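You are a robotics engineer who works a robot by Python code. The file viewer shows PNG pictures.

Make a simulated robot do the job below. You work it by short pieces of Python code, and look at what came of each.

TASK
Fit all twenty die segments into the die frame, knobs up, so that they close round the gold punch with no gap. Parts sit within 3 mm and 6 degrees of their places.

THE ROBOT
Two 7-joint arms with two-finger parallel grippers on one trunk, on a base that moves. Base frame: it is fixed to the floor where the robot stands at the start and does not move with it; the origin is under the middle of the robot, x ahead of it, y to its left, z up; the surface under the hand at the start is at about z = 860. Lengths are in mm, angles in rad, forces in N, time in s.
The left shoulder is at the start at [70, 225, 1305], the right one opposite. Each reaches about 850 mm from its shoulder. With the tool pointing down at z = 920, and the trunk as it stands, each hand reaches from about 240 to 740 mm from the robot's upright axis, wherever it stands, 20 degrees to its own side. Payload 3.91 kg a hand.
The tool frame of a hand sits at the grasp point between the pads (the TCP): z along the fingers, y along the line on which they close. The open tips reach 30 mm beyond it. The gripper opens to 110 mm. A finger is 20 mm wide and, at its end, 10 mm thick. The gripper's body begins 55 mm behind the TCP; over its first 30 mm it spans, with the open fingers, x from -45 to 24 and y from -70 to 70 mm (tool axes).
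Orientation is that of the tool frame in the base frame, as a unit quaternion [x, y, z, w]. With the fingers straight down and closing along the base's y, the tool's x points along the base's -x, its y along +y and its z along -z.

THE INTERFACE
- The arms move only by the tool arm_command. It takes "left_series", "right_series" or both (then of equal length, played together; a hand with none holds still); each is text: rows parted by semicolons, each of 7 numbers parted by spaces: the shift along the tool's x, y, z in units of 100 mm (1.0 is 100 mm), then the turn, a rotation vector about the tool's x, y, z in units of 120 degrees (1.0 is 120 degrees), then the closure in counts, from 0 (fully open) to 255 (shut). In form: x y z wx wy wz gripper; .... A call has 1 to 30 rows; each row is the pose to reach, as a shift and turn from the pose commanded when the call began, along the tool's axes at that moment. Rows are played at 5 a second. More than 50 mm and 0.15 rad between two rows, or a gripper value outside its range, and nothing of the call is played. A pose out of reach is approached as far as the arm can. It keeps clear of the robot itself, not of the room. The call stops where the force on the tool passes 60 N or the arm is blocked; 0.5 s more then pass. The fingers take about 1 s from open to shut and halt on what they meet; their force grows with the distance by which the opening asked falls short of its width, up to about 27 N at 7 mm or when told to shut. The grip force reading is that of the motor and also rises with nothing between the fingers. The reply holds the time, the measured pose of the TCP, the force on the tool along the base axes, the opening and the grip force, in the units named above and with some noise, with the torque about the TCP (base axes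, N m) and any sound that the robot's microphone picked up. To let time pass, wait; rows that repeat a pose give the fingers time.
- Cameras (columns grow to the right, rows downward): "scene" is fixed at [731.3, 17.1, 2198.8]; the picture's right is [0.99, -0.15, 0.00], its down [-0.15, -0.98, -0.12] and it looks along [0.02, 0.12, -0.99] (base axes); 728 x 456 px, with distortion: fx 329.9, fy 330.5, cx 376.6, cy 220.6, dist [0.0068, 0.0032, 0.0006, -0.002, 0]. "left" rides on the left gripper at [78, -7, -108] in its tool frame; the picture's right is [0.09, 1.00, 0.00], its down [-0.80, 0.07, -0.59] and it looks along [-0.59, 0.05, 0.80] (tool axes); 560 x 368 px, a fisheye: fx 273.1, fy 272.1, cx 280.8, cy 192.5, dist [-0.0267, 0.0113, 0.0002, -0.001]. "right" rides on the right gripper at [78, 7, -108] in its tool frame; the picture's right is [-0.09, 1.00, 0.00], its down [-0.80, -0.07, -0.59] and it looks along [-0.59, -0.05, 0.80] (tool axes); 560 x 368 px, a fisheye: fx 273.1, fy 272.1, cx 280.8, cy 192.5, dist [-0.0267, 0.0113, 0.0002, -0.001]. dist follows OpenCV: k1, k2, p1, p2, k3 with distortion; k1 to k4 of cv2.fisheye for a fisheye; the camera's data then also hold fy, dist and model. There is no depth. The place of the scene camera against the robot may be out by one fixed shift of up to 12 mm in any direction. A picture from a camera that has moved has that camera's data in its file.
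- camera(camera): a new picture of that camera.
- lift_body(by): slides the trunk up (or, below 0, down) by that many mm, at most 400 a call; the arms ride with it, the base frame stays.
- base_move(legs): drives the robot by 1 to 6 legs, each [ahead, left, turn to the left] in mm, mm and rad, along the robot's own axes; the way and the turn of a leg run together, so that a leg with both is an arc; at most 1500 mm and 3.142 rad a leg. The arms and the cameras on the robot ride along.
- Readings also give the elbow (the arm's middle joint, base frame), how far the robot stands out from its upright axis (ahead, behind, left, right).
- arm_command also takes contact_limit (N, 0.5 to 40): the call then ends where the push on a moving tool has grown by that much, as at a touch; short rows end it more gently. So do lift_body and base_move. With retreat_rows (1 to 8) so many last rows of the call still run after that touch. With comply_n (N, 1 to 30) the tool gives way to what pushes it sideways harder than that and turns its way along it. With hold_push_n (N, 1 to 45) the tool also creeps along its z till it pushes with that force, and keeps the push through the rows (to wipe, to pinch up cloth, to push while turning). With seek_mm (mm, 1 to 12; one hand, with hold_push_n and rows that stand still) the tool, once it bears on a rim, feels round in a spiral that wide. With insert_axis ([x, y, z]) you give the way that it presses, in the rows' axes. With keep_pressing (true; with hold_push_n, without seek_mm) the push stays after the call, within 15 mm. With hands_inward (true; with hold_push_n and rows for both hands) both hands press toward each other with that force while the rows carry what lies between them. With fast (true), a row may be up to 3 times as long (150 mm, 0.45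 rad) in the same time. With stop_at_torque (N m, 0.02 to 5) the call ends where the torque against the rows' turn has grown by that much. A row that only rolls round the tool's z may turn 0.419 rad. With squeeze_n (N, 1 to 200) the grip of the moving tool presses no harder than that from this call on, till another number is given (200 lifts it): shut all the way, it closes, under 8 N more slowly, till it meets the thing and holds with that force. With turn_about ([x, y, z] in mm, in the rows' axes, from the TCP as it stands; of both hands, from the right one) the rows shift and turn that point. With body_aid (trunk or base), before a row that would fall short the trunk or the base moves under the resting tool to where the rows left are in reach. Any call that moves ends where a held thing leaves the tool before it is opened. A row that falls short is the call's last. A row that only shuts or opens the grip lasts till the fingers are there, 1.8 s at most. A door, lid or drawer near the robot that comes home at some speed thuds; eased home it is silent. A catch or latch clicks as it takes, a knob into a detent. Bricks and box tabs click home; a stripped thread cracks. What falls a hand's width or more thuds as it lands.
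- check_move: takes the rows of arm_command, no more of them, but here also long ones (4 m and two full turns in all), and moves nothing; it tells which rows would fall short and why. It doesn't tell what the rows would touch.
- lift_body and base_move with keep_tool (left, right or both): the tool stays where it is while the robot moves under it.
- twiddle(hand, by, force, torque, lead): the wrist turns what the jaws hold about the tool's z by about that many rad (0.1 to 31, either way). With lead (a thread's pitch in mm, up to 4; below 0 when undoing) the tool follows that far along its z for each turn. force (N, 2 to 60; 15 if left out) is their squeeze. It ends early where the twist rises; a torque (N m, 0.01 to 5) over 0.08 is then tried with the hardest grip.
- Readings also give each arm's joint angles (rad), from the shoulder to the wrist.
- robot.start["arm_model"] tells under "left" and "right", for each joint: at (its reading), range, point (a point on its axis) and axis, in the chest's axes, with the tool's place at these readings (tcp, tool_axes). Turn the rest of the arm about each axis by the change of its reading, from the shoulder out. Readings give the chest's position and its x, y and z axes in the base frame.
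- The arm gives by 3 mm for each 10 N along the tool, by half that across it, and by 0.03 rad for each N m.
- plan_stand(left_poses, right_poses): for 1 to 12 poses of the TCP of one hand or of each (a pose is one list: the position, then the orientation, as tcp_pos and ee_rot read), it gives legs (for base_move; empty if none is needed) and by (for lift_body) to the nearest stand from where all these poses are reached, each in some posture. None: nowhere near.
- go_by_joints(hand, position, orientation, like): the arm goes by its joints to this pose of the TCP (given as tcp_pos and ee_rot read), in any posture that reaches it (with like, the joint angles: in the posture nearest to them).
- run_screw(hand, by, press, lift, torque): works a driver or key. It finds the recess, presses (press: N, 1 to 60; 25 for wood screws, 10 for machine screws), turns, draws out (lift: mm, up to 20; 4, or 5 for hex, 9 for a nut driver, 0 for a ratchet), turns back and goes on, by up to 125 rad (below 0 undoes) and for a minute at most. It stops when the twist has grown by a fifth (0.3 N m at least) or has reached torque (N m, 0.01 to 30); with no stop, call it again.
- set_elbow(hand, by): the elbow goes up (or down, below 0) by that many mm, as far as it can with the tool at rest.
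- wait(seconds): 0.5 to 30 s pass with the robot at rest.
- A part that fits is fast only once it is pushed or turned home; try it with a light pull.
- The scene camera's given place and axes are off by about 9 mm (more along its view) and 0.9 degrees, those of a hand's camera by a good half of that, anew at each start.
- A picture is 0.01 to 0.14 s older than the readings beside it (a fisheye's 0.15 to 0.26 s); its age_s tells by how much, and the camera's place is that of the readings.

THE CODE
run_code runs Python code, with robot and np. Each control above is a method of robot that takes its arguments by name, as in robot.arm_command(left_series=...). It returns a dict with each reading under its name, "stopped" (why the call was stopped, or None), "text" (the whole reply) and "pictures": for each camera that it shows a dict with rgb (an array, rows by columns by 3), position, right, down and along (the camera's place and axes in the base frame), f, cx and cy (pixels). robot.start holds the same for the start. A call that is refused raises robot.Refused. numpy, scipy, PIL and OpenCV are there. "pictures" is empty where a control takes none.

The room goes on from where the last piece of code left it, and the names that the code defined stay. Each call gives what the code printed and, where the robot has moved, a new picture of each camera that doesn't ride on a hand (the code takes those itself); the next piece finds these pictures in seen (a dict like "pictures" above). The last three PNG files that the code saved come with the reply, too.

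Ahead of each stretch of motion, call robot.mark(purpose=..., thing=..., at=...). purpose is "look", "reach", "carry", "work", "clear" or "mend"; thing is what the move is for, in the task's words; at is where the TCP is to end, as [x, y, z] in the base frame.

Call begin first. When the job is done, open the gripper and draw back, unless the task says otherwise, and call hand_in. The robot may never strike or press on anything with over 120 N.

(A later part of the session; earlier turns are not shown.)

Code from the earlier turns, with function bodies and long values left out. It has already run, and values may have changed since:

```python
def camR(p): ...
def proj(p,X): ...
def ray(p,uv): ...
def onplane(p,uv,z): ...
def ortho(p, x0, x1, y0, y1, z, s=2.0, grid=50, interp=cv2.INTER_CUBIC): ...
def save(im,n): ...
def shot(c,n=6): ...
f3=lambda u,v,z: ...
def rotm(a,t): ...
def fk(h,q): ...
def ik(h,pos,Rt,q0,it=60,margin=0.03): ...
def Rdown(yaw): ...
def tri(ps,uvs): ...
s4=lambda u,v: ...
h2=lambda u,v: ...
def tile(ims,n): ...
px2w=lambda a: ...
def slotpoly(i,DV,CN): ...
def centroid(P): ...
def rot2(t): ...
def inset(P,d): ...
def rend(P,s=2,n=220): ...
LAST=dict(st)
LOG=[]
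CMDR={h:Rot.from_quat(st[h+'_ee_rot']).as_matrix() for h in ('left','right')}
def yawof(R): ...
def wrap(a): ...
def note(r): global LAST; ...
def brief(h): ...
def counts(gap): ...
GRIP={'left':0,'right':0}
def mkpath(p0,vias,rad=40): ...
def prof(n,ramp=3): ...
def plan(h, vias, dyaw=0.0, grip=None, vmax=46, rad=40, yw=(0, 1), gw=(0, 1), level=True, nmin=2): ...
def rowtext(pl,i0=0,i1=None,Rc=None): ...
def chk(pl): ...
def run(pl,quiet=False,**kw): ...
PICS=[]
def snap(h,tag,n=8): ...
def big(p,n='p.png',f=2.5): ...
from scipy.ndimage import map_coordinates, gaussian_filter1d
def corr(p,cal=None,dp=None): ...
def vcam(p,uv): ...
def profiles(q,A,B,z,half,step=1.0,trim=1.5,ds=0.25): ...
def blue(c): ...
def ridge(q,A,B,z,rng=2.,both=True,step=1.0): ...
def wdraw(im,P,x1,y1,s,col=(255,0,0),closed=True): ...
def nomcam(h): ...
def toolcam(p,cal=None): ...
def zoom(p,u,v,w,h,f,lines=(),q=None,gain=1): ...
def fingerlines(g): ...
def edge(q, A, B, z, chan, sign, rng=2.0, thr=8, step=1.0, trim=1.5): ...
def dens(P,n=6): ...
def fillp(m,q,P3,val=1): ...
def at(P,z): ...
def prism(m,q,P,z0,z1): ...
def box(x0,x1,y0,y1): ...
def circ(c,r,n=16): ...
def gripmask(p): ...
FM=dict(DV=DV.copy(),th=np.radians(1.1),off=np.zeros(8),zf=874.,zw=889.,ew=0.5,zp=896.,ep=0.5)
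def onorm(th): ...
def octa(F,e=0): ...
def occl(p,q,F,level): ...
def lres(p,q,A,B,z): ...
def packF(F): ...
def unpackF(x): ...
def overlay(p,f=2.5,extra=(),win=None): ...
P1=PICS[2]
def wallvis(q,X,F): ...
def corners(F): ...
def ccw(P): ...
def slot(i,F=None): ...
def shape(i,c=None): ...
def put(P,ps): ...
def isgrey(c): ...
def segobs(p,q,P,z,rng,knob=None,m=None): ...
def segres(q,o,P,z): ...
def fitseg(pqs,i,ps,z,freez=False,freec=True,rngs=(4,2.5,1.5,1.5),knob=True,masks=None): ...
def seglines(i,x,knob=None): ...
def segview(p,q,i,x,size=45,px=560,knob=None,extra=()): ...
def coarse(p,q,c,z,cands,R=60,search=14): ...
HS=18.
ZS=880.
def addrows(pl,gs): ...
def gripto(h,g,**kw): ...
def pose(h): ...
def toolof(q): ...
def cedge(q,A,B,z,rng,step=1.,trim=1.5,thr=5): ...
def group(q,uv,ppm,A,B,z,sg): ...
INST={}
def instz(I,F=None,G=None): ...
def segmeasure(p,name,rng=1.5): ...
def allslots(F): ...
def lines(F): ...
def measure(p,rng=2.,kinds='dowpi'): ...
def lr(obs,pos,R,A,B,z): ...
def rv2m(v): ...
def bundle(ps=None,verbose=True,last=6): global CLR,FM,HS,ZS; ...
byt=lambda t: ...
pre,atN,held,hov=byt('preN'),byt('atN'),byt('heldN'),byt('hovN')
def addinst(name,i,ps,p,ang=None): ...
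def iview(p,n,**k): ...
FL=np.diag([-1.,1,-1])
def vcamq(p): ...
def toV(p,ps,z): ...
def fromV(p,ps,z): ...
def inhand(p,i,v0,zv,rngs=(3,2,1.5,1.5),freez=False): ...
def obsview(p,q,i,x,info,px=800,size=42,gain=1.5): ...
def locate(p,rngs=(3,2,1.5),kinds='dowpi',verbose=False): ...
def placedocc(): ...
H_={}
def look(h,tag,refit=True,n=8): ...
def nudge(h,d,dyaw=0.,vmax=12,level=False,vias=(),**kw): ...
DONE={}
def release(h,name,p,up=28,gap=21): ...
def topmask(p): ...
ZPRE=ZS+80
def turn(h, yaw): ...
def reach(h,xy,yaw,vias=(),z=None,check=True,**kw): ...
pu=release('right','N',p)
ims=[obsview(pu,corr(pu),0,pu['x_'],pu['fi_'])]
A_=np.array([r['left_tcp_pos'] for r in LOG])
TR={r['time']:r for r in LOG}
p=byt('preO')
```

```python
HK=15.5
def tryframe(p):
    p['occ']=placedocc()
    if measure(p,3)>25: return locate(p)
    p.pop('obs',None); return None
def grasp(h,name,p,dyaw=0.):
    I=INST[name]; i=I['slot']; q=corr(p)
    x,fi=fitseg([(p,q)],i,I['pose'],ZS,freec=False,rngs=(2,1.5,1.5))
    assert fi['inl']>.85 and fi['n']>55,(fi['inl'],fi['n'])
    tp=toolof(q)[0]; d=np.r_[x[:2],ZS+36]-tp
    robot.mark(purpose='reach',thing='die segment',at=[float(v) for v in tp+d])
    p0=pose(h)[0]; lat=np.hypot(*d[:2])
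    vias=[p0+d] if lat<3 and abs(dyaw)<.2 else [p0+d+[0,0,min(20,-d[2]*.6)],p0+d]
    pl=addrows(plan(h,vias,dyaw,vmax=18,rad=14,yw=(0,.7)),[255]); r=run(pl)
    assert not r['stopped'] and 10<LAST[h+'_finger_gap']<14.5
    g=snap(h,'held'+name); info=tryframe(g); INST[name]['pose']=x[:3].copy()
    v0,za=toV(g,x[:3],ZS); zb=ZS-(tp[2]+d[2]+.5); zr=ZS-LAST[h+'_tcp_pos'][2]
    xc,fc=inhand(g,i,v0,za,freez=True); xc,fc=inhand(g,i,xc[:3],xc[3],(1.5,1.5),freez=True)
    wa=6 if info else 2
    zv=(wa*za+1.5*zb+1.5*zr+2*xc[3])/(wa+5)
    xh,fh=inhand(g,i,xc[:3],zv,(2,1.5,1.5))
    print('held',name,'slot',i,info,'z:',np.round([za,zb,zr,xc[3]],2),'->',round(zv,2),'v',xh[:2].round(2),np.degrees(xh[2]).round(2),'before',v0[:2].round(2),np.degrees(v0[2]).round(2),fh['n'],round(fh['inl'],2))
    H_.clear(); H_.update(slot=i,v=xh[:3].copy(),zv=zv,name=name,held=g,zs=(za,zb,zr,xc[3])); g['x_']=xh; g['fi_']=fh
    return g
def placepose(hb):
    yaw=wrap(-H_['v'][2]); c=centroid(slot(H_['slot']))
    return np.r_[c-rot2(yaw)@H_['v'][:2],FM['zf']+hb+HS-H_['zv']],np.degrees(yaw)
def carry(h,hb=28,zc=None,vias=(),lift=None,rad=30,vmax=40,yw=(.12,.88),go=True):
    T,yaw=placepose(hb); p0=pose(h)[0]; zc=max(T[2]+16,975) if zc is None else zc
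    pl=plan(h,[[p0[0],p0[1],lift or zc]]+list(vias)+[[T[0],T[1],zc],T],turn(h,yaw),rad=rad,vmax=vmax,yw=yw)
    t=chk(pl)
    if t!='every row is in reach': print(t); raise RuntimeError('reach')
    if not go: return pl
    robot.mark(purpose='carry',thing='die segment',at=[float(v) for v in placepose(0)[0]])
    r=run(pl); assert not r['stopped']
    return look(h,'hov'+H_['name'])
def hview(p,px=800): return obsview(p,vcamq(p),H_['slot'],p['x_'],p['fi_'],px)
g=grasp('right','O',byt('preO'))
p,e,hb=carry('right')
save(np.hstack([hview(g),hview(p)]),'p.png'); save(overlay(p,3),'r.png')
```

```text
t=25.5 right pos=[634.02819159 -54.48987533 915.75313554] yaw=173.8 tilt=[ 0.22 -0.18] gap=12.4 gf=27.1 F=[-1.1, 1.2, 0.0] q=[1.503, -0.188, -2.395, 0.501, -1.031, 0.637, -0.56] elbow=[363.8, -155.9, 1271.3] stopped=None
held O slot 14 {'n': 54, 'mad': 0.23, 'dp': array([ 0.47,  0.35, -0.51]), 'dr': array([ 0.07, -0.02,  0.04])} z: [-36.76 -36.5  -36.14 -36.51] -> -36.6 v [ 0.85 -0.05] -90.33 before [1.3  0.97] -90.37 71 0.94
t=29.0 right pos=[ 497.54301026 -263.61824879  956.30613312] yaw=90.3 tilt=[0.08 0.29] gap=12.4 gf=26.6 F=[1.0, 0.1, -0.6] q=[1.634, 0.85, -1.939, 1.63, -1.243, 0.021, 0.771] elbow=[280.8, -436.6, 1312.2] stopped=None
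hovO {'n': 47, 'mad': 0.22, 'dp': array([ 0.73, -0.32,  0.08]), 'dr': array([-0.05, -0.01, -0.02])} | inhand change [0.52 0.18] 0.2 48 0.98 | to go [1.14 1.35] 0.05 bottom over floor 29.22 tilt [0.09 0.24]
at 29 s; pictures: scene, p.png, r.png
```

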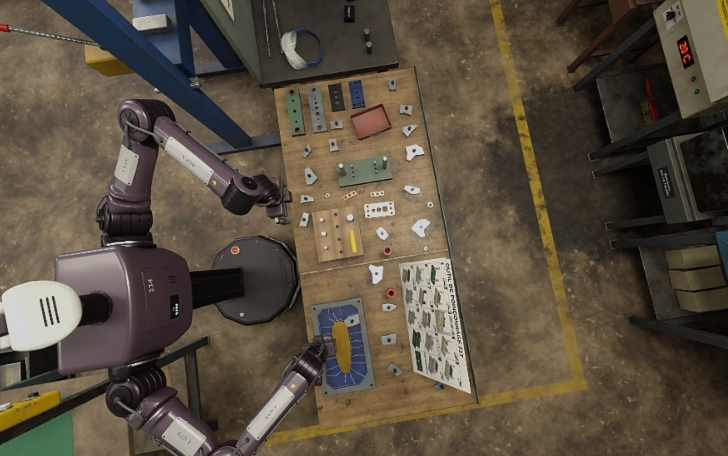

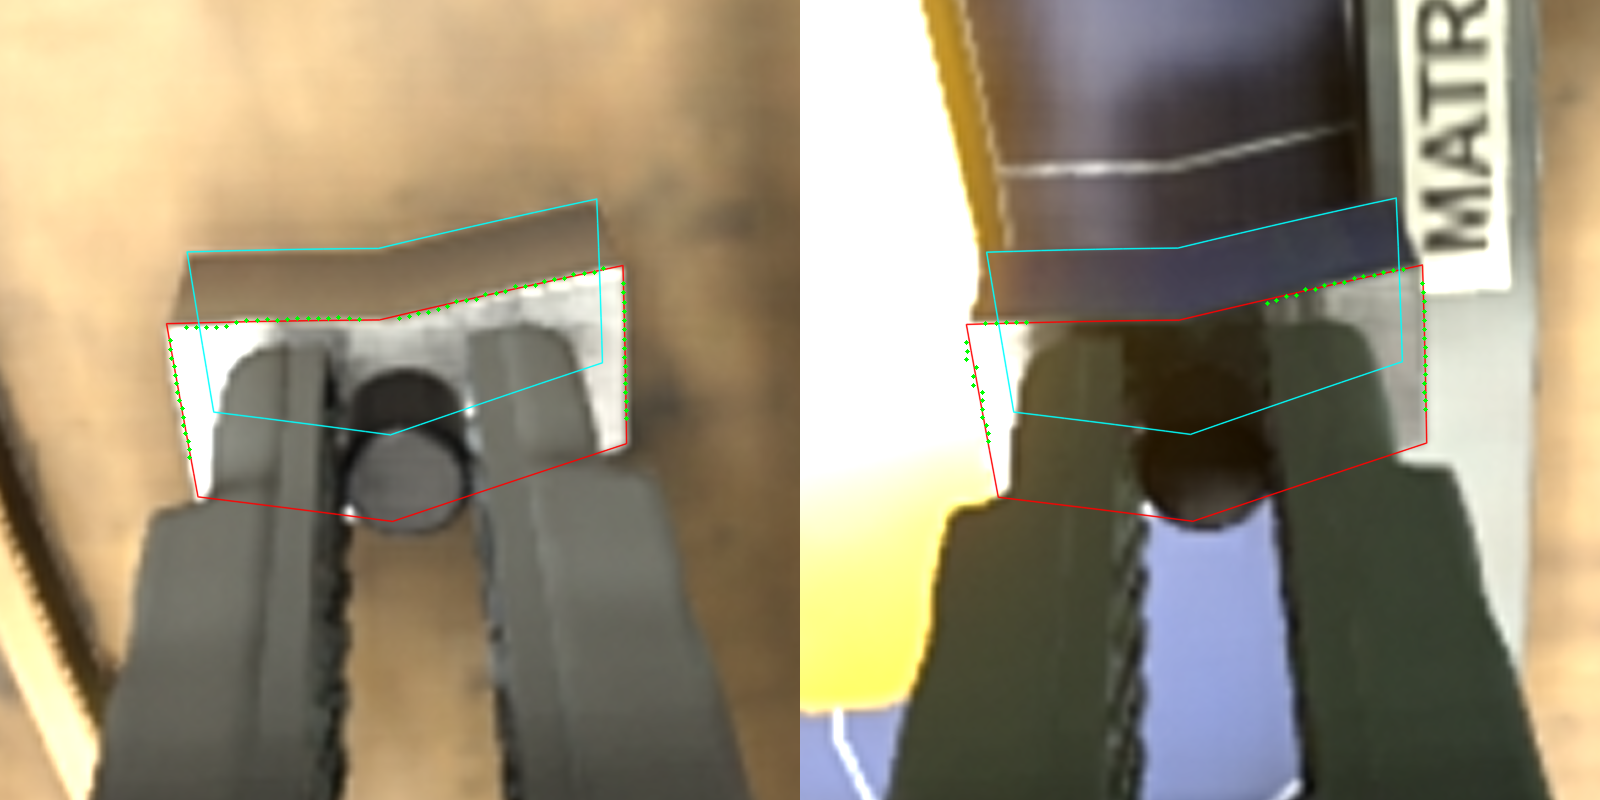

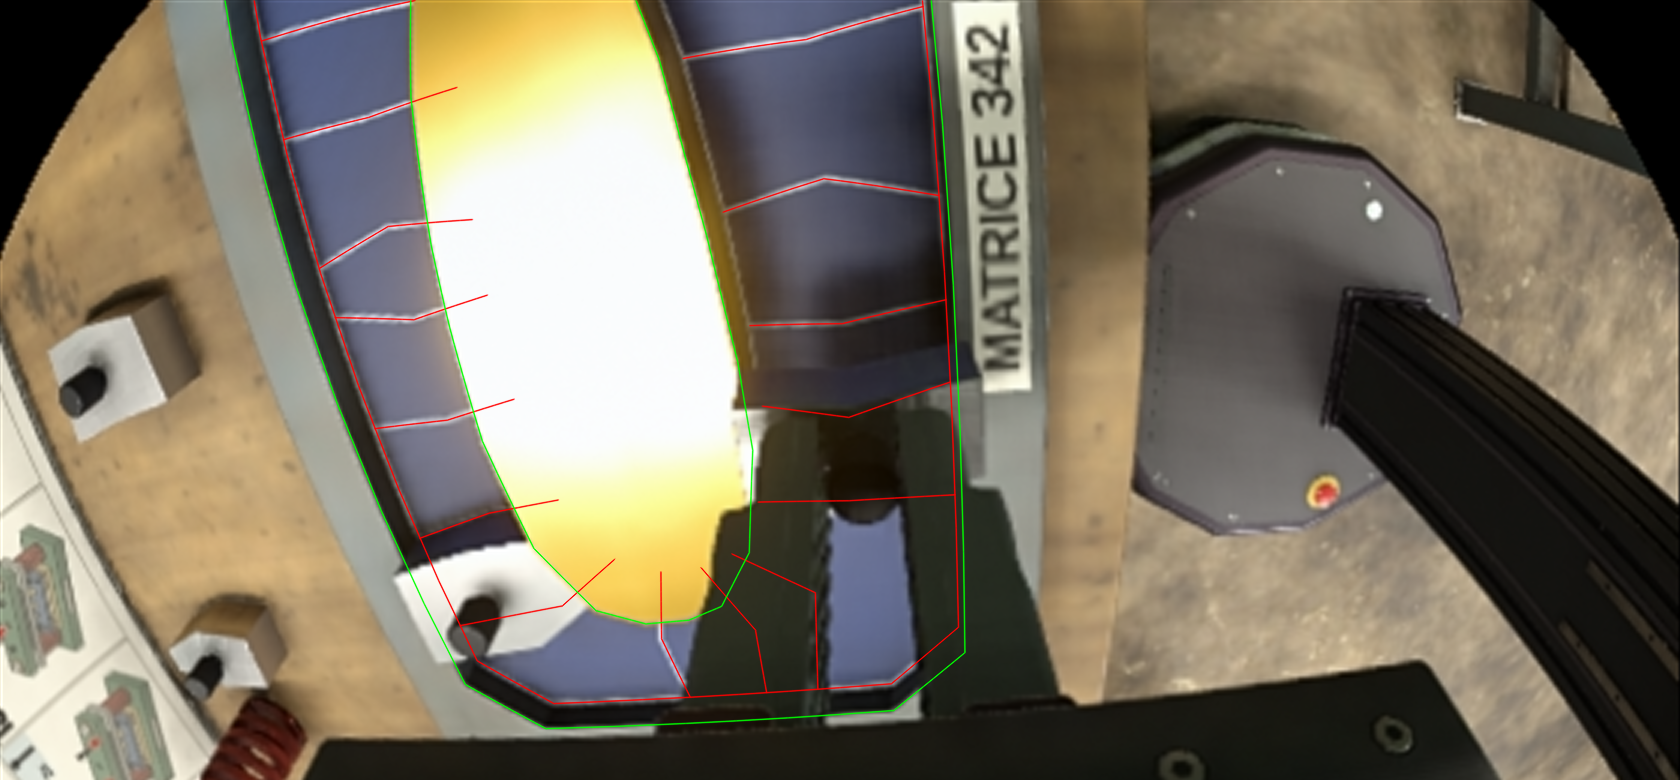

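```python
def blue(c): return (c[...,2]>c[...,0]*1.0+1)&(c[...,2]>c[...,1]*1.1+1)
def ridge(q,A,B,z,rng=2.,both=True,step=1.0):
    X,uv,ni,ppm,s,V,ok=profiles(q,A,B,z,rng+3,step)
    g=V[...,0]*.5+V[...,1]*.5; k=9
    resp=g[:,k:-k]-.5*(g[:,:-2*k]+g[:,2*k:]); resp=gaussian_filter1d(resp,1.5,axis=1); ss=s[k:-k]
    j=resp.argmax(1); i=np.arange(len(j)); ok&=(j>0)&(j<len(ss)-1); j=np.clip(j,1,len(ss)-2)
    a,b,c=resp[i,j-1],resp[i,j],resp[i,j+1]; o=ss[j]+.25*.5*(a-c)/np.minimum(a-2*b+c,-1e-6)
    cl,cr=V[i,j],V[i,j+2*k]; gl,gr=g[i,j],g[i,j+2*k]
    fl=lambda c: blue(c)|(c.max(-1)<75)
    ok&=(b>12)&((fl(cl)&fl(cr)&(np.abs(gl-gr)<.6*b)) if both else (fl(cl)|fl(cr)))&(g[i,j+k]>np.maximum(gl,gr)+8)
    return (uv+o[:,None]*ni)[ok],ppm[ok],X[ok]
def refresh(ps=None,rng=2):
    for p in (PICS if ps is None else ps):
        if 'obs' in p: measure(p,rng)
        for n in p.get('sobs',{}): segmeasure(p,n,1.5)
def togo(p,use='new'):
    v=p['x_'][:3] if use=='new' else H_['v'] if use=='old' else (p['x_'][:3]+H_['v'])/2
    w,z=fromV(p,v,H_['zv']); e=np.r_[centroid(slot(H_['slot']))-w[:2],wrap(-w[2])]; hb=z-HS-FM['zf']
    print('to go',e[:2].round(2),np.degrees(e[2]).round(2),'hb',round(hb,2)); return e,hb
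segmeasure(p,'fN',2); refresh(rng=3.5); bundle(verbose=False); refresh(); bundle(last=3)
for fz in(False,True):
    for a in(g,p): print(inhand(a,14,H_['v'],H_['zv'],(2,1.5,1.5),freez=fz)[0].round(3))
e,hb=togo(p,'mid')
r=nudge('right',[e[0],e[1],-(hb-25)],e[2])
p,e,hb=look('right','hovO2'); togo(p)
save(overlay(P1,4,win=(270,110,380,200)),'r.png')
```

```text
{'zf': 871.3, 'zw': 882.45, 'ew': 0.69, 'zp': 894.67, 'ep': 0.01} sd [0.56 0.55 0.05 0.55 0.09] {'ZS': 878.6, 'HS': 19.42, 'CLR': 0.33} [0.58 0.14 0.04] maxsd DV 2.56
left [ 2.24 -0.96 -1.88] [-0.09  0.06  0.18] sd [1.21 1.09 0.76] [0.38 0.38 0.22]
right [-3.08 -0.17  9.36] [-0.76 -0.22  0.31] sd [0.27 0.26 0.49] [0.04 0.07 0.08]
  preO right 140 mad 0.35 [ 0.88  0.08 -0.22] [ 0.05 -0.02 -0.05]
  heldO right 53 mad 0.19 [ 0.35  0.23 -0.48] [ 0.06 -0.01  0.03]
  hovO right 68 mad 0.2 [ 0.44 -0.2   0.2 ] [-0.05 -0.02  0.  ]
[  0.812  -0.033  -1.575 -36.596   0.329]
[  1.297   0.113  -1.573 -36.596   0.329]
[  0.913  -0.034  -1.575 -36.825   0.328]
[  1.489   0.155  -1.573 -37.017   0.328]
to go [1.5  1.01] -0.07 hb 29.12
t=30.5 right pos=[ 500.55834686 -260.25607155  950.69222746] yaw=90.3 tilt=[0.19 0.27] gap=12.4 gf=27.5 F=[-0.1, -0.8, -1.7] q=[1.623, 0.831, -1.937, 1.609, -1.234, 0.021, 0.77] elbow=[287.1, -432.7, 1310.5] stopped=None
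hovO2 {'n': 54, 'mad': 0.17, 'dp': array([-0.75, -1.52,  0.68]), 'dr': array([-0.07,  0.04,  0.04])} | inhand change [0.39 0.24] 0.19 49 0.94 | to go [-0.3  -0.72] 0.01 bottom over floor 23.97 tilt [0.15 0.2 ]
to go [-0.07 -1.11] -0.19 hb 23.97
at 30 s; pictures: scene, r.png
```

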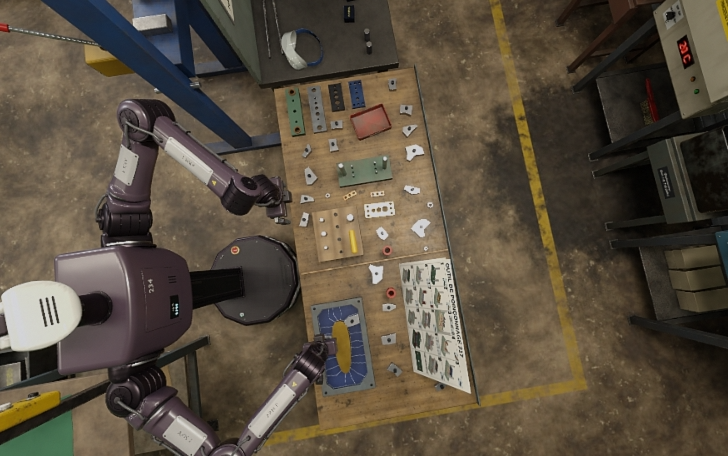

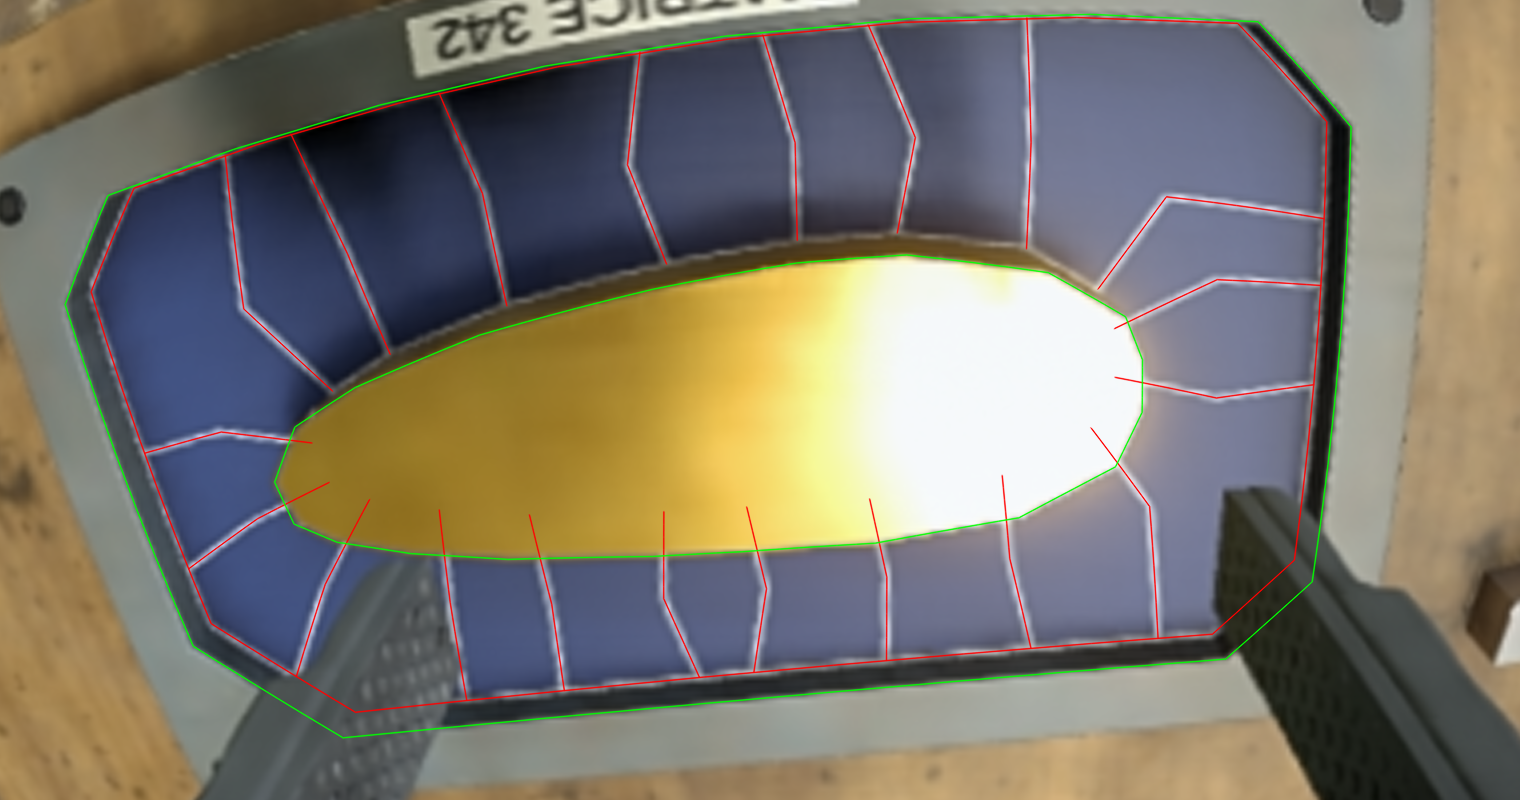

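```python
def outward(i):
    a,b=FM['DV'][i,0],FM['DV'][(i+1)%20,0]; t=(b-a)/np.linalg.norm(b-a); return np.array([-t[1],t[0]])
e,hb=togo(p,'mid'); d=e[:2]+.35*outward(14); print(outward(14))
r=nudge('right',[d[0],d[1],-(hb-14)],e[2],vmax=5,vias=[[d[0],d[1],-.3]],rad=1,contact_limit=4)
p,e,hb=look('right','hovO3'); togo(p)
```

```text
to go [-0.18 -0.92] -0.09 hb 23.97
[-0.99999825  0.00186903]
STOP stopped in row 3 (right hand): the force on the tool changed by as much as was asked; the commanded pose now lies on the row's line, as far along as the tool got
t=31.6 right pos=[ 500.53695243 -262.24338427  947.30010773] yaw=90.3 tilt=[0.21 0.27] gap=12.4 gf=27.2 F=[-1.0, 0.1, -2.1] q=[1.618, 0.834, -1.937, 1.609, -1.23, 0.016, 0.766] elbow=[286.8, -436.7, 1308.2] stopped=stopped in row 3 (right hand): the force on the tool changed by as much as was asked; the commanded pose now lies on the row's line, as far along as the tool got
hovO3 {'n': 55, 'mad': 0.31, 'dp': array([-0.67,  0.62,  1.45]), 'dr': array([-0.03,  0.05, -0.02])} | inhand change [0.4 0.2] 0.13 49 0.9 | to go [-0.42 -0.97] 0.02 bottom over floor 21.39 tilt [0.16 0.24]
to go [-0.22 -1.36] -0.11 hb 21.39
at 32 s; pictures: scene
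```

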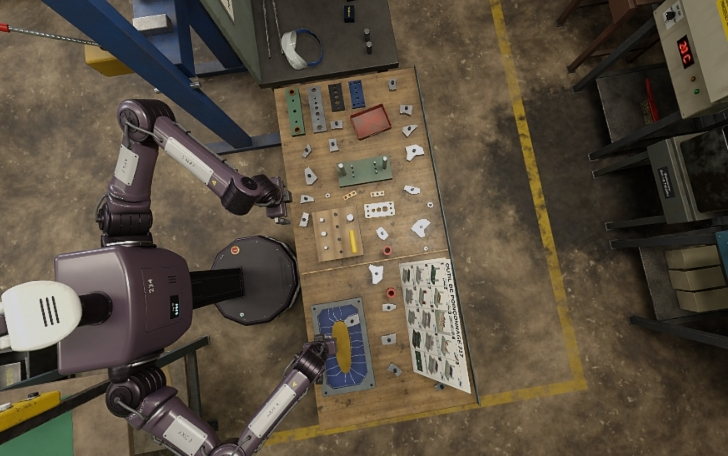

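```python
print(r['text'])
ims=[]
for t in('hovO2','hovO3'):
    a=byt(t); print(np.sqrt(np.diag(a['cov']))[:3].round(2),np.degrees(np.sqrt(np.diag(a['cov']))[3:]).round(3))
    ims+=[zoom(a,285,125,110,90,7,gain=1.3),overlay(a,7,win=(285,125,110,90))]
save(tile(ims,2),'p.png')
```

```text
time: 31.6
left_tcp_pos: [471.7, 230.4, 1178.8]
left_ee_rot: [0.0, 1.0, 0.0, -0.001]
left_ft_force: [-0.8, 0.2, 0.1]
left_wrist_torque: [0.02, 0.02, 0.02]
left_finger_gap: 110.0
left_gripper_force: 0.0
left_joint angles: [2.321, 0.763, -2.108, 1.826, -1.461, 0.504, 2.517]
left_elbow: [244.1, 418.3, 1455.3]
right_tcp_pos: [500.8, -262.9, 948.1]
right_ee_rot: [0.709, -0.705, -0.001, -0.001]
right_ft_force: [-1.0, 0.1, -2.1]
right_wrist_torque: [-0.01, -0.04, -0.04]
right_finger_gap: 12.4
right_gripper_force: 27.2
right_joint angles: [1.618, 0.834, -1.937, 1.609, -1.23, 0.016, 0.766]
right_elbow: [286.8, -436.7, 1308.2]
right joints allow a turn about the tool's z of: [2.269, -4.014]
trunk travel left (down, up): [-801.0, 139.0]
robot x, y, heading: [-0.6, 1.1, 0.001]
stands out: [556.0, 265.0, 498.0, 512.0]
chest position: [5.3, -1.5, 1305.9]
chest axes: [[1.0, 0.0, -0.0045], [0.0, 1.0, 0.0003], [0.0045, -0.0003, 1.0]]
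stopped in row 3 (right hand): the force on the tool changed by as much as was asked; the commanded pose now lies on the row's line, as far along as the tool got
[0.2  0.18 0.15] [0.053 0.054 0.024]
[0.2  0.18 0.15] [0.054 0.054 0.024]
at 32 s; pictures: p.png
```

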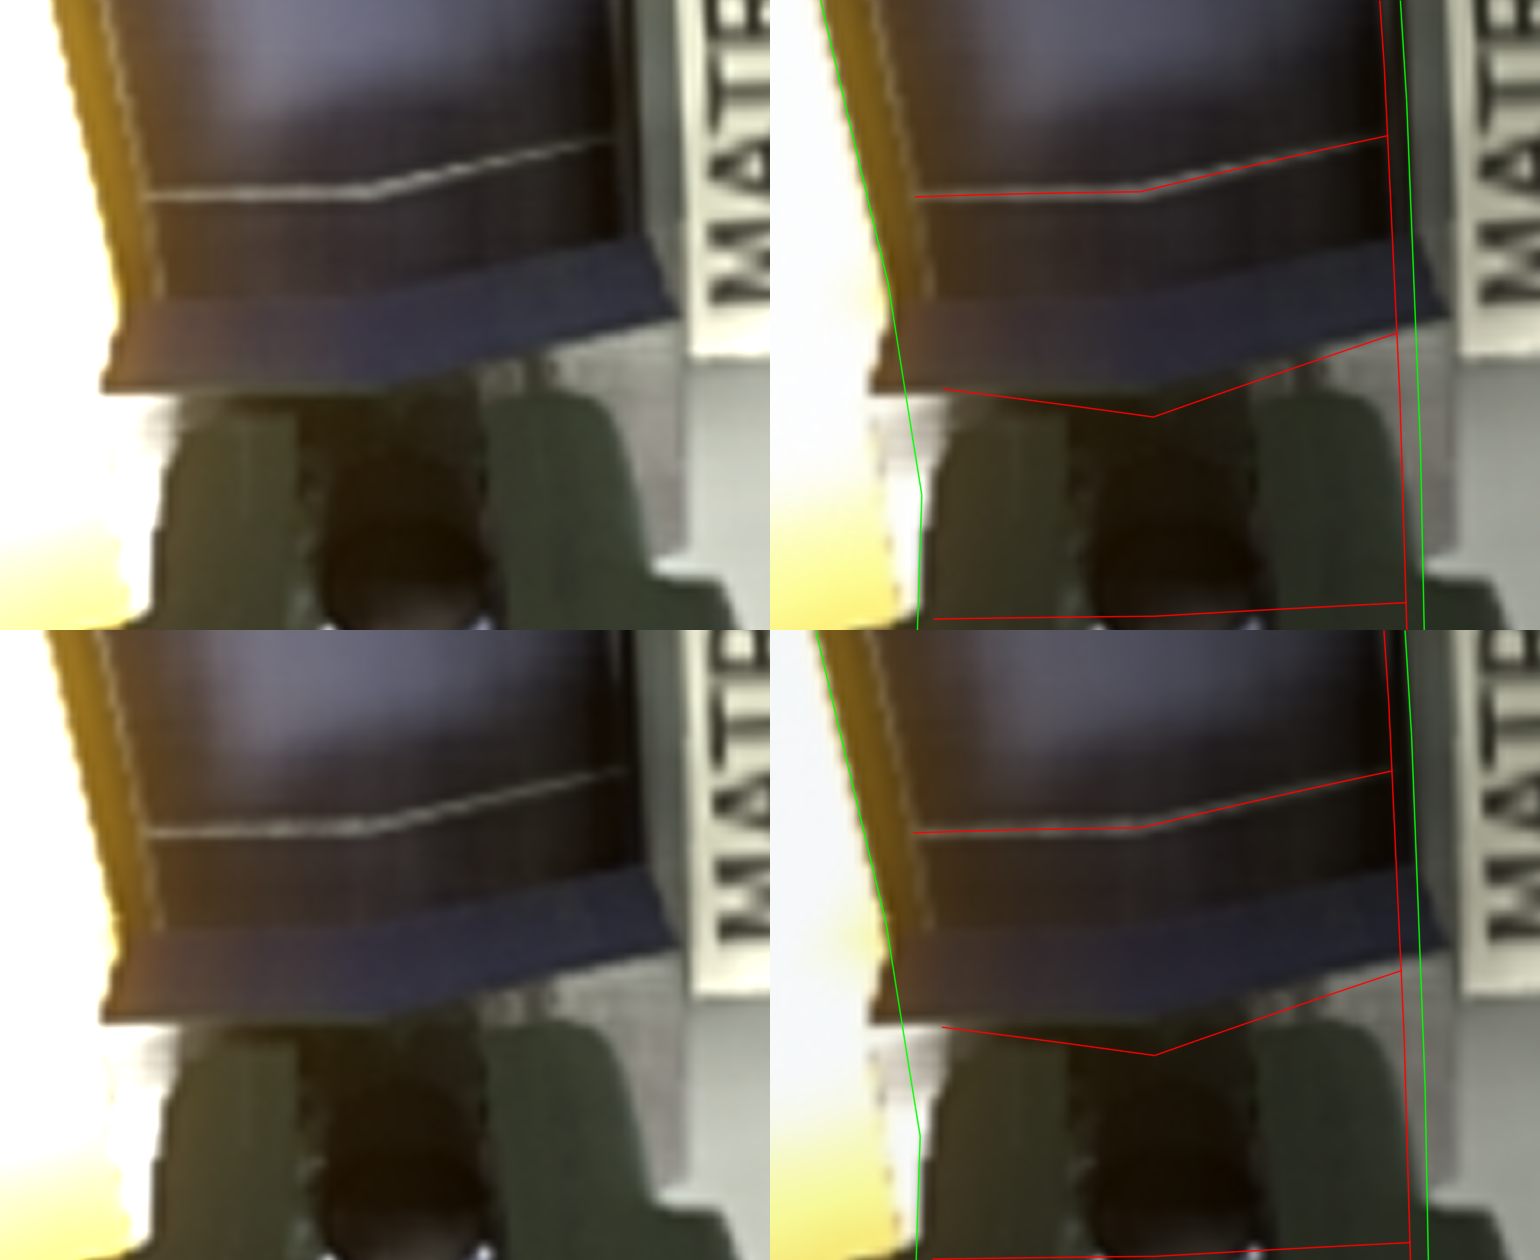

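```python
fr=[robot.camera(camera='right')['pictures']['right'] for _ in range(6)]
print([f['age_s'] for f in fr])
for f in fr[:4]:
    a={**p,'rgb':f['rgb'].astype(np.float32)}; print(locate(a,(2,)))
print([ (x['tag'],x['age_s']) for x in PICS])
for r_ in LOG[-12:]: print(r_['time'],r_['right_tcp_pos'],r_['left_tcp_pos'],r_['chest position'],r_['right_joint angles'])
```

```text
[0.205, 0.205, 0.205, 0.205, 0.205, 0.205]
{'n': 52, 'mad': 0.29, 'dp': array([-0.67,  0.59,  1.46]), 'dr': array([-0.02,  0.05, -0.02])}
{'n': 59, 'mad': 0.33, 'dp': array([-0.6 ,  0.63,  1.47]), 'dr': array([-0.04,  0.06, -0.02])}
{'n': 53, 'mad': 0.32, 'dp': array([-0.65,  0.61,  1.45]), 'dr': array([-0.03,  0.05, -0.02])}
{'n': 52, 'mad': 0.29, 'dp': array([-0.65,  0.59,  1.45]), 'dr': array([-0.02,  0.05, -0.02])}
[('start', 0.204), ('start', 0.206), ('frame1', 0.205), ('preN', 0.197), ('l1', 0.229), ('atN', 0.18), ('heldN', 0.18), ('hovN', 0.179), ('hovN2', 0.179), ('hovN3', 0.179), ('setN', 0.178), ('upN', 0.178), ('preO', 0.193), ('heldO', 0.176), ('hovO', 0.192), ('hovO2', 0.198), ('hovO3', 0.205)]
9.0 [471.5, -32.8, 913.9] [471.3, 231.6, 1179.7] [5.9, 1.0, 1307.1] [1.705, 0.157, -2.194, 1.536, -0.969, 0.148, 1.388]
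10.2 [472.4, -31.9, 913.1] [471.3, 231.5, 1179.8] [5.8, 1.0, 1307.0] [1.703, 0.155, -2.196, 1.532, -0.969, 0.148, 1.386]
13.0 [604.5, -210.2, 957.7] [471.4, 230.2, 1180.5] [6.9, 0.5, 1307.0] [1.716, 0.386, -2.204, 1.114, -1.089, 0.361, 0.904]
14.2 [607.3, -211.1, 951.0] [471.6, 230.1, 1180.4] [7.0, 0.5, 1307.0] [1.696, 0.374, -2.204, 1.084, -1.084, 0.365, 0.909]
15.4 [608.1, -212.9, 939.8] [471.7, 230.2, 1180.4] [7.2, 0.6, 1307.0] [1.67, 0.368, -2.206, 1.066, -1.066, 0.356, 0.904]
17.2 [608.5, -212.6, 925.8] [471.9, 230.3, 1180.2] [7.4, 0.6, 1307.0] [1.641, 0.36, -2.208, 1.042, -1.049, 0.349, 0.899]
18.8 [608.5, -211.6, 954.6] [471.6, 230.4, 1180.4] [6.6, 0.7, 1307.0] [1.695, 0.377, -2.189, 1.079, -1.1, 0.36, 0.897]
23.5 [632.1, -58.4, 955.3] [472.2, 231.4, 1180.4] [6.5, 1.2, 1306.2] [1.614, -0.119, -2.309, 0.649, -1.096, 0.597, -0.562]
25.5 [637.0, -54.0, 914.6] [472.2, 231.6, 1180.3] [6.5, 1.5, 1306.2] [1.503, -0.188, -2.395, 0.501, -1.031, 0.637, -0.56]
29.0 [498.0, -265.4, 955.4] [472.1, 230.7, 1178.5] [5.7, -1.3, 1305.9] [1.634, 0.85, -1.939, 1.63, -1.243, 0.021, 0.771]
30.5 [502.2, -262.0, 950.9] [471.7, 230.4, 1178.9] [5.3, -1.5, 1305.9] [1.623, 0.831, -1.937, 1.609, -1.234, 0.021, 0.77]
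31.6 [500.8, -262.9, 948.1] [471.7, 230.4, 1178.8] [5.3, -1.5, 1305.9] [1.618, 0.834, -1.937, 1.609, -1.23, 0.016, 0.766]
at 32 s; pictures: none, as the robot has not moved
```

```python
MV=[]
def vis(p): return fromV(p,H_['v'],H_['zv'])
def step(h,p,pts,dyaw=0.,tag='s',**kw):
    # pts: way points as shifts from here, one row each
    p0,R=pose(h); pts=np.array(pts,float); n=len(pts); v=Rdown(yawof(R))@FL@np.r_[H_['v'][:2],0]
    f=np.minimum(np.arange(1,n+1)/min(2,n),1); P=p0+pts+np.array([v-rotm([0,0,1],dyaw*a)@v for a in f])
    pl=dict(h=h,p0=p0,R0=R,P=P,yaw=f*dyaw,tilt=np.zeros((n,3)),g=np.full(n,GRIP[h]))
    r=run(pl,quiet=True,**kw); p2,e,hb=look(h,tag+H_['name'])
    (a,za),(b,zb)=vis(p),vis(p2); got=np.r_[b[:2]-a[:2],zb-za]
    print('   asked',pts[-1].round(2),np.degrees(dyaw).round(2),'got',got.round(2),np.degrees(wrap(b[2]-a[2])).round(2),'F',LAST[h+'_ft_force'],'T',LAST[h+'_wrist_torque'],'t',LAST['time'],'stop' if r['stopped'] else '')
    MV.append((pts[-1],got,bool(r['stopped']))); return p2,r
e,hb=togo(p,'mid'); d=e[:2]+1.2*outward(14)
p,r=step('right',p,[[*d,.3],[*d,-1],[*d,-4],[*d,-(hb-14)+1],[*d,-(hb-14)]],e[2],contact_limit=4)
e,hb=togo(p,'mid')
```

```text
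to go [-0.32 -1.16] -0.05 hb 21.39
sO {'n': 52, 'mad': 0.26, 'dp': array([0.37, 0.28, 0.9 ]), 'dr': array([-0.04,  0.01, -0.01])} | inhand change [0.38 0.36] 0.26 40 0.88 | to go [ 0.38 -0.16] 0.01 bottom over floor 14.21 tilt [0.23 0.22]
   asked [-1.52 -1.16 -7.39] -0.05 got [-0.8  -0.8  -7.17] 0.01 F [-0.2, -0.5, -1.4] T [0.06, -0.01, 0.02] t 33.1 
to go [ 0.56 -0.35] -0.12 hb 14.21
at 33 s; pictures: scene
```

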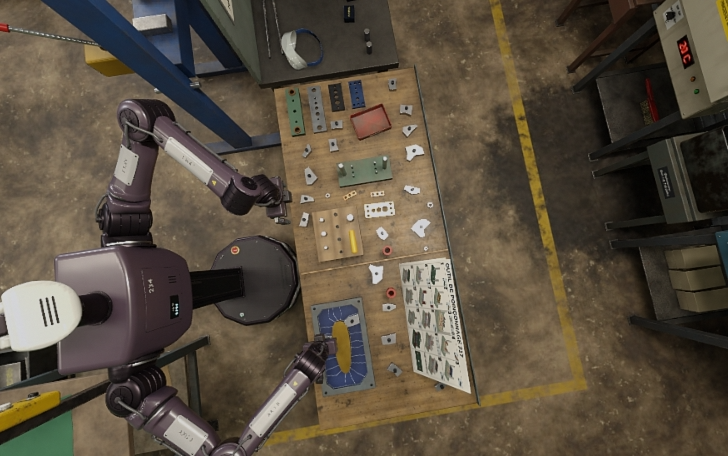

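```python
d=e[:2]-.9*outward(14)
p,r=step('right',p,[[*d,-.3],[*d,-1.5],[*d,-4.5],[*d,-9],[*d,-hb+1],[*d,-hb-1]],0,contact_limit=6)
e,hb=togo(p,'mid'); save(hview(p),'p.png')
```

```text
STOP stopped in row 6 (right hand): the force on the tool changed by as much as was asked; the commanded pose now lies on the row's line, as far along as the tool got
sO {'n': 52, 'mad': 0.34, 'dp': array([0.09, 1.24, 0.95]), 'dr': array([-0.03,  0.03, -0.04])} | inhand change [0.36 0.14] 0.18 47 1.0 | to go [-0.49  0.87] 0.01 bottom over floor -0.05 tilt [0.05 0.22]
   asked [  1.46  -0.35 -15.21] 0.0 got [  0.87  -1.03 -14.27] -0.0 F [-0.9, 0.1, -1.5] T [-0.02, 0.07, -0.02] t 35.1 stop
to go [-0.42  0.69] -0.08 hb -0.05
at 35 s; pictures: scene, p.png
```

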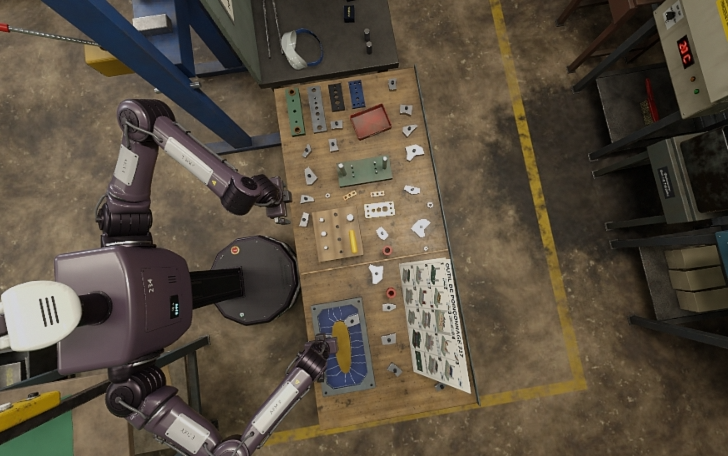

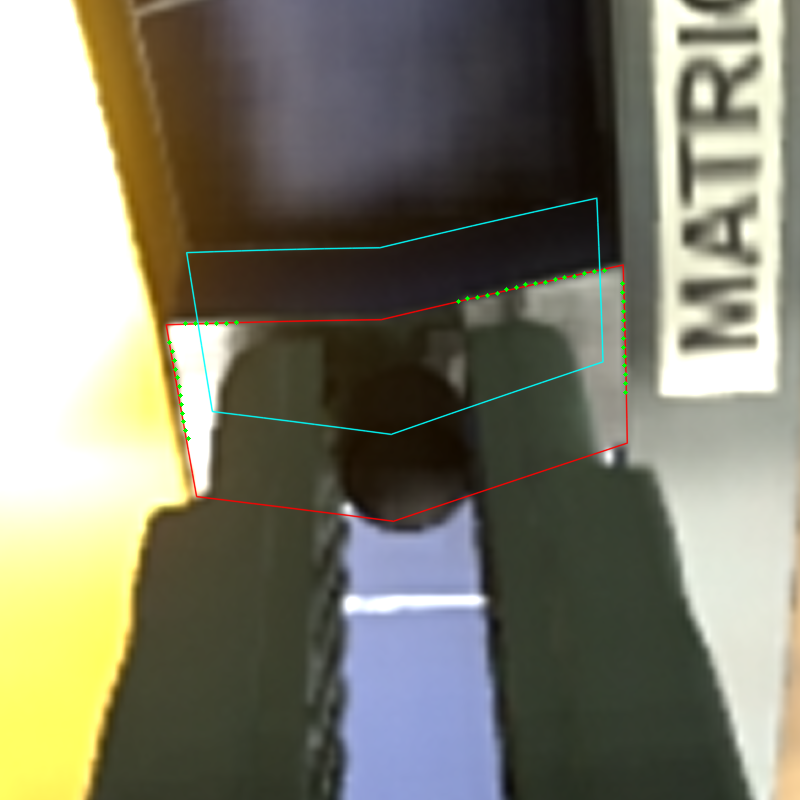

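```python
p,r=step('right',p,[[-.3,.8,0],[-.4,.9,0]],0)
e,hb=togo(p,'mid')
```

```text
sO {'n': 51, 'mad': 0.3, 'dp': array([ 0.64, -0.35,  0.17]), 'dr': array([-0.01,  0.01,  0.08])} | inhand change [0.35 0.13] 0.16 49 1.0 | to go [-0.46  0.81] 0.03 bottom over floor -0.07 tilt [0.04 0.12]
   asked [-0.4  0.9  0. ] 0.0 got [-0.03  0.06 -0.02] -0.01 F [-1.0, -0.8, -0.3] T [-0.07, 0.06, 0.0] t 35.6 
to go [-0.39  0.64] -0.06 hb -0.07
at 36 s; pictures: scene
```

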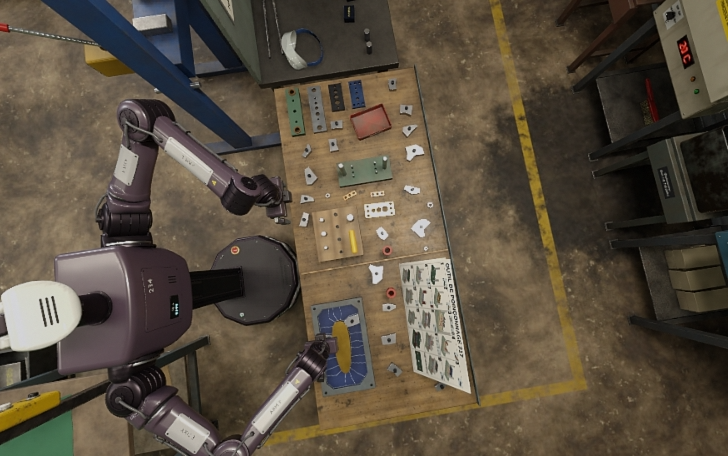

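```python
p,r=step('right',p,[[-.2,.7,0],[-.3,.8,0]],0)
e,hb=togo(p,'mid')
for r_ in LOG[-5:]: print(r_['time'],r_['right_tcp_pos'],r_['chest position'],r_['right_joint angles'])
```

```text
sO {'n': 49, 'mad': 0.25, 'dp': array([ 0.85, -0.52,  0.64]), 'dr': array([-0.05, -0.05,  0.06])} | inhand change [0.39 0.12] 0.11 52 1.0 | to go [-0.49 -0.27] 0.04 bottom over floor 0.07 tilt [-0.03  0.1 ]
   asked [-0.3  0.8  0. ] 0.0 got [0.04 1.08 0.14] -0.02 F [-2.3, -0.8, -0.3] T [-0.06, 0.06, 0.0] t 36.3 
to go [-0.43 -0.47] -0.01 hb 0.07
31.6 [500.8, -262.9, 948.1] [5.3, -1.5, 1305.9] [1.618, 0.834, -1.937, 1.609, -1.23, 0.016, 0.766]
33.1 [499.4, -262.4, 940.4] [5.3, -1.6, 1305.9] [1.6, 0.833, -1.943, 1.602, -1.215, 0.007, 0.761]
35.1 [499.8, -264.6, 928.4] [6.4, 0.9, 1306.3] [1.571, 0.82, -1.948, 1.574, -1.189, -0.003, 0.747]
35.6 [499.8, -264.2, 928.4] [6.5, 0.8, 1306.3] [1.571, 0.819, -1.948, 1.574, -1.19, -0.003, 0.75]
36.3 [500.6, -262.9, 926.9] [6.4, 0.8, 1306.3] [1.571, 0.815, -1.946, 1.574, -1.19, -0.003, 0.752]
at 36 s; pictures: scene
```

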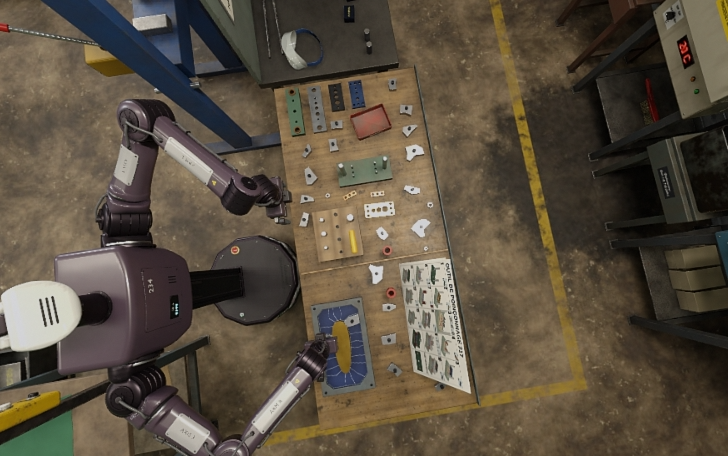

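```python
pu=release('right','O',p)
save(obsview(pu,corr(pu),14,pu['x_'],pu['fi_']),'p.png')
def drive(legs,**kw):
    h0=LAST['robot x, y, heading'][2]; r=robot.base_move(legs=legs,**kw); note(r)
    for h in CMDR: CMDR[h]=pose(h)[1]
    print('base',LAST['robot x, y, heading'],'t',LAST['time'],r['stopped'],LAST['stands out'],LAST['left_tcp_pos'],LAST['right_tcp_pos']); return r
robot.mark(purpose='reach',thing='die segment',at=[724,-46,914])
r=drive([[115,0,0]])
p=snap('right','stand1'); p['sig']=np.r_[4,4,1,.003,.003,.01]; p['occ']=placedocc(); print(locate(p,(8,5,3,2),'d'),locate(p))
save(overlay(p,3),'r.png')
```

```text
released O {'n': 61, 'mad': 0.37, 'dp': array([ 1.72, -0.58, -0.47]), 'dr': array([-0.06, -0.11, -0.01])} off [0.31 1.29] -0.42 62 1.0 gap 21.3 None
base [111.2, -2.7, -0.004] t 40.4 None [557.0, 265.0, 498.0, 511.0] [587.1, 229.7, 1178.5] [615.2, -261.5, 953.9]
{'n': 31, 'mad': 0.3, 'dp': array([1.68, 0.16, 0.24]), 'dr': array([-0.  , -0.1 , -0.03])} {'n': 81, 'mad': 0.27, 'dp': array([2.18, 0.33, 0.01]), 'dr': array([-0.04,  0.04,  0.01])}
at 40 s; pictures: scene, p.png, r.png
```

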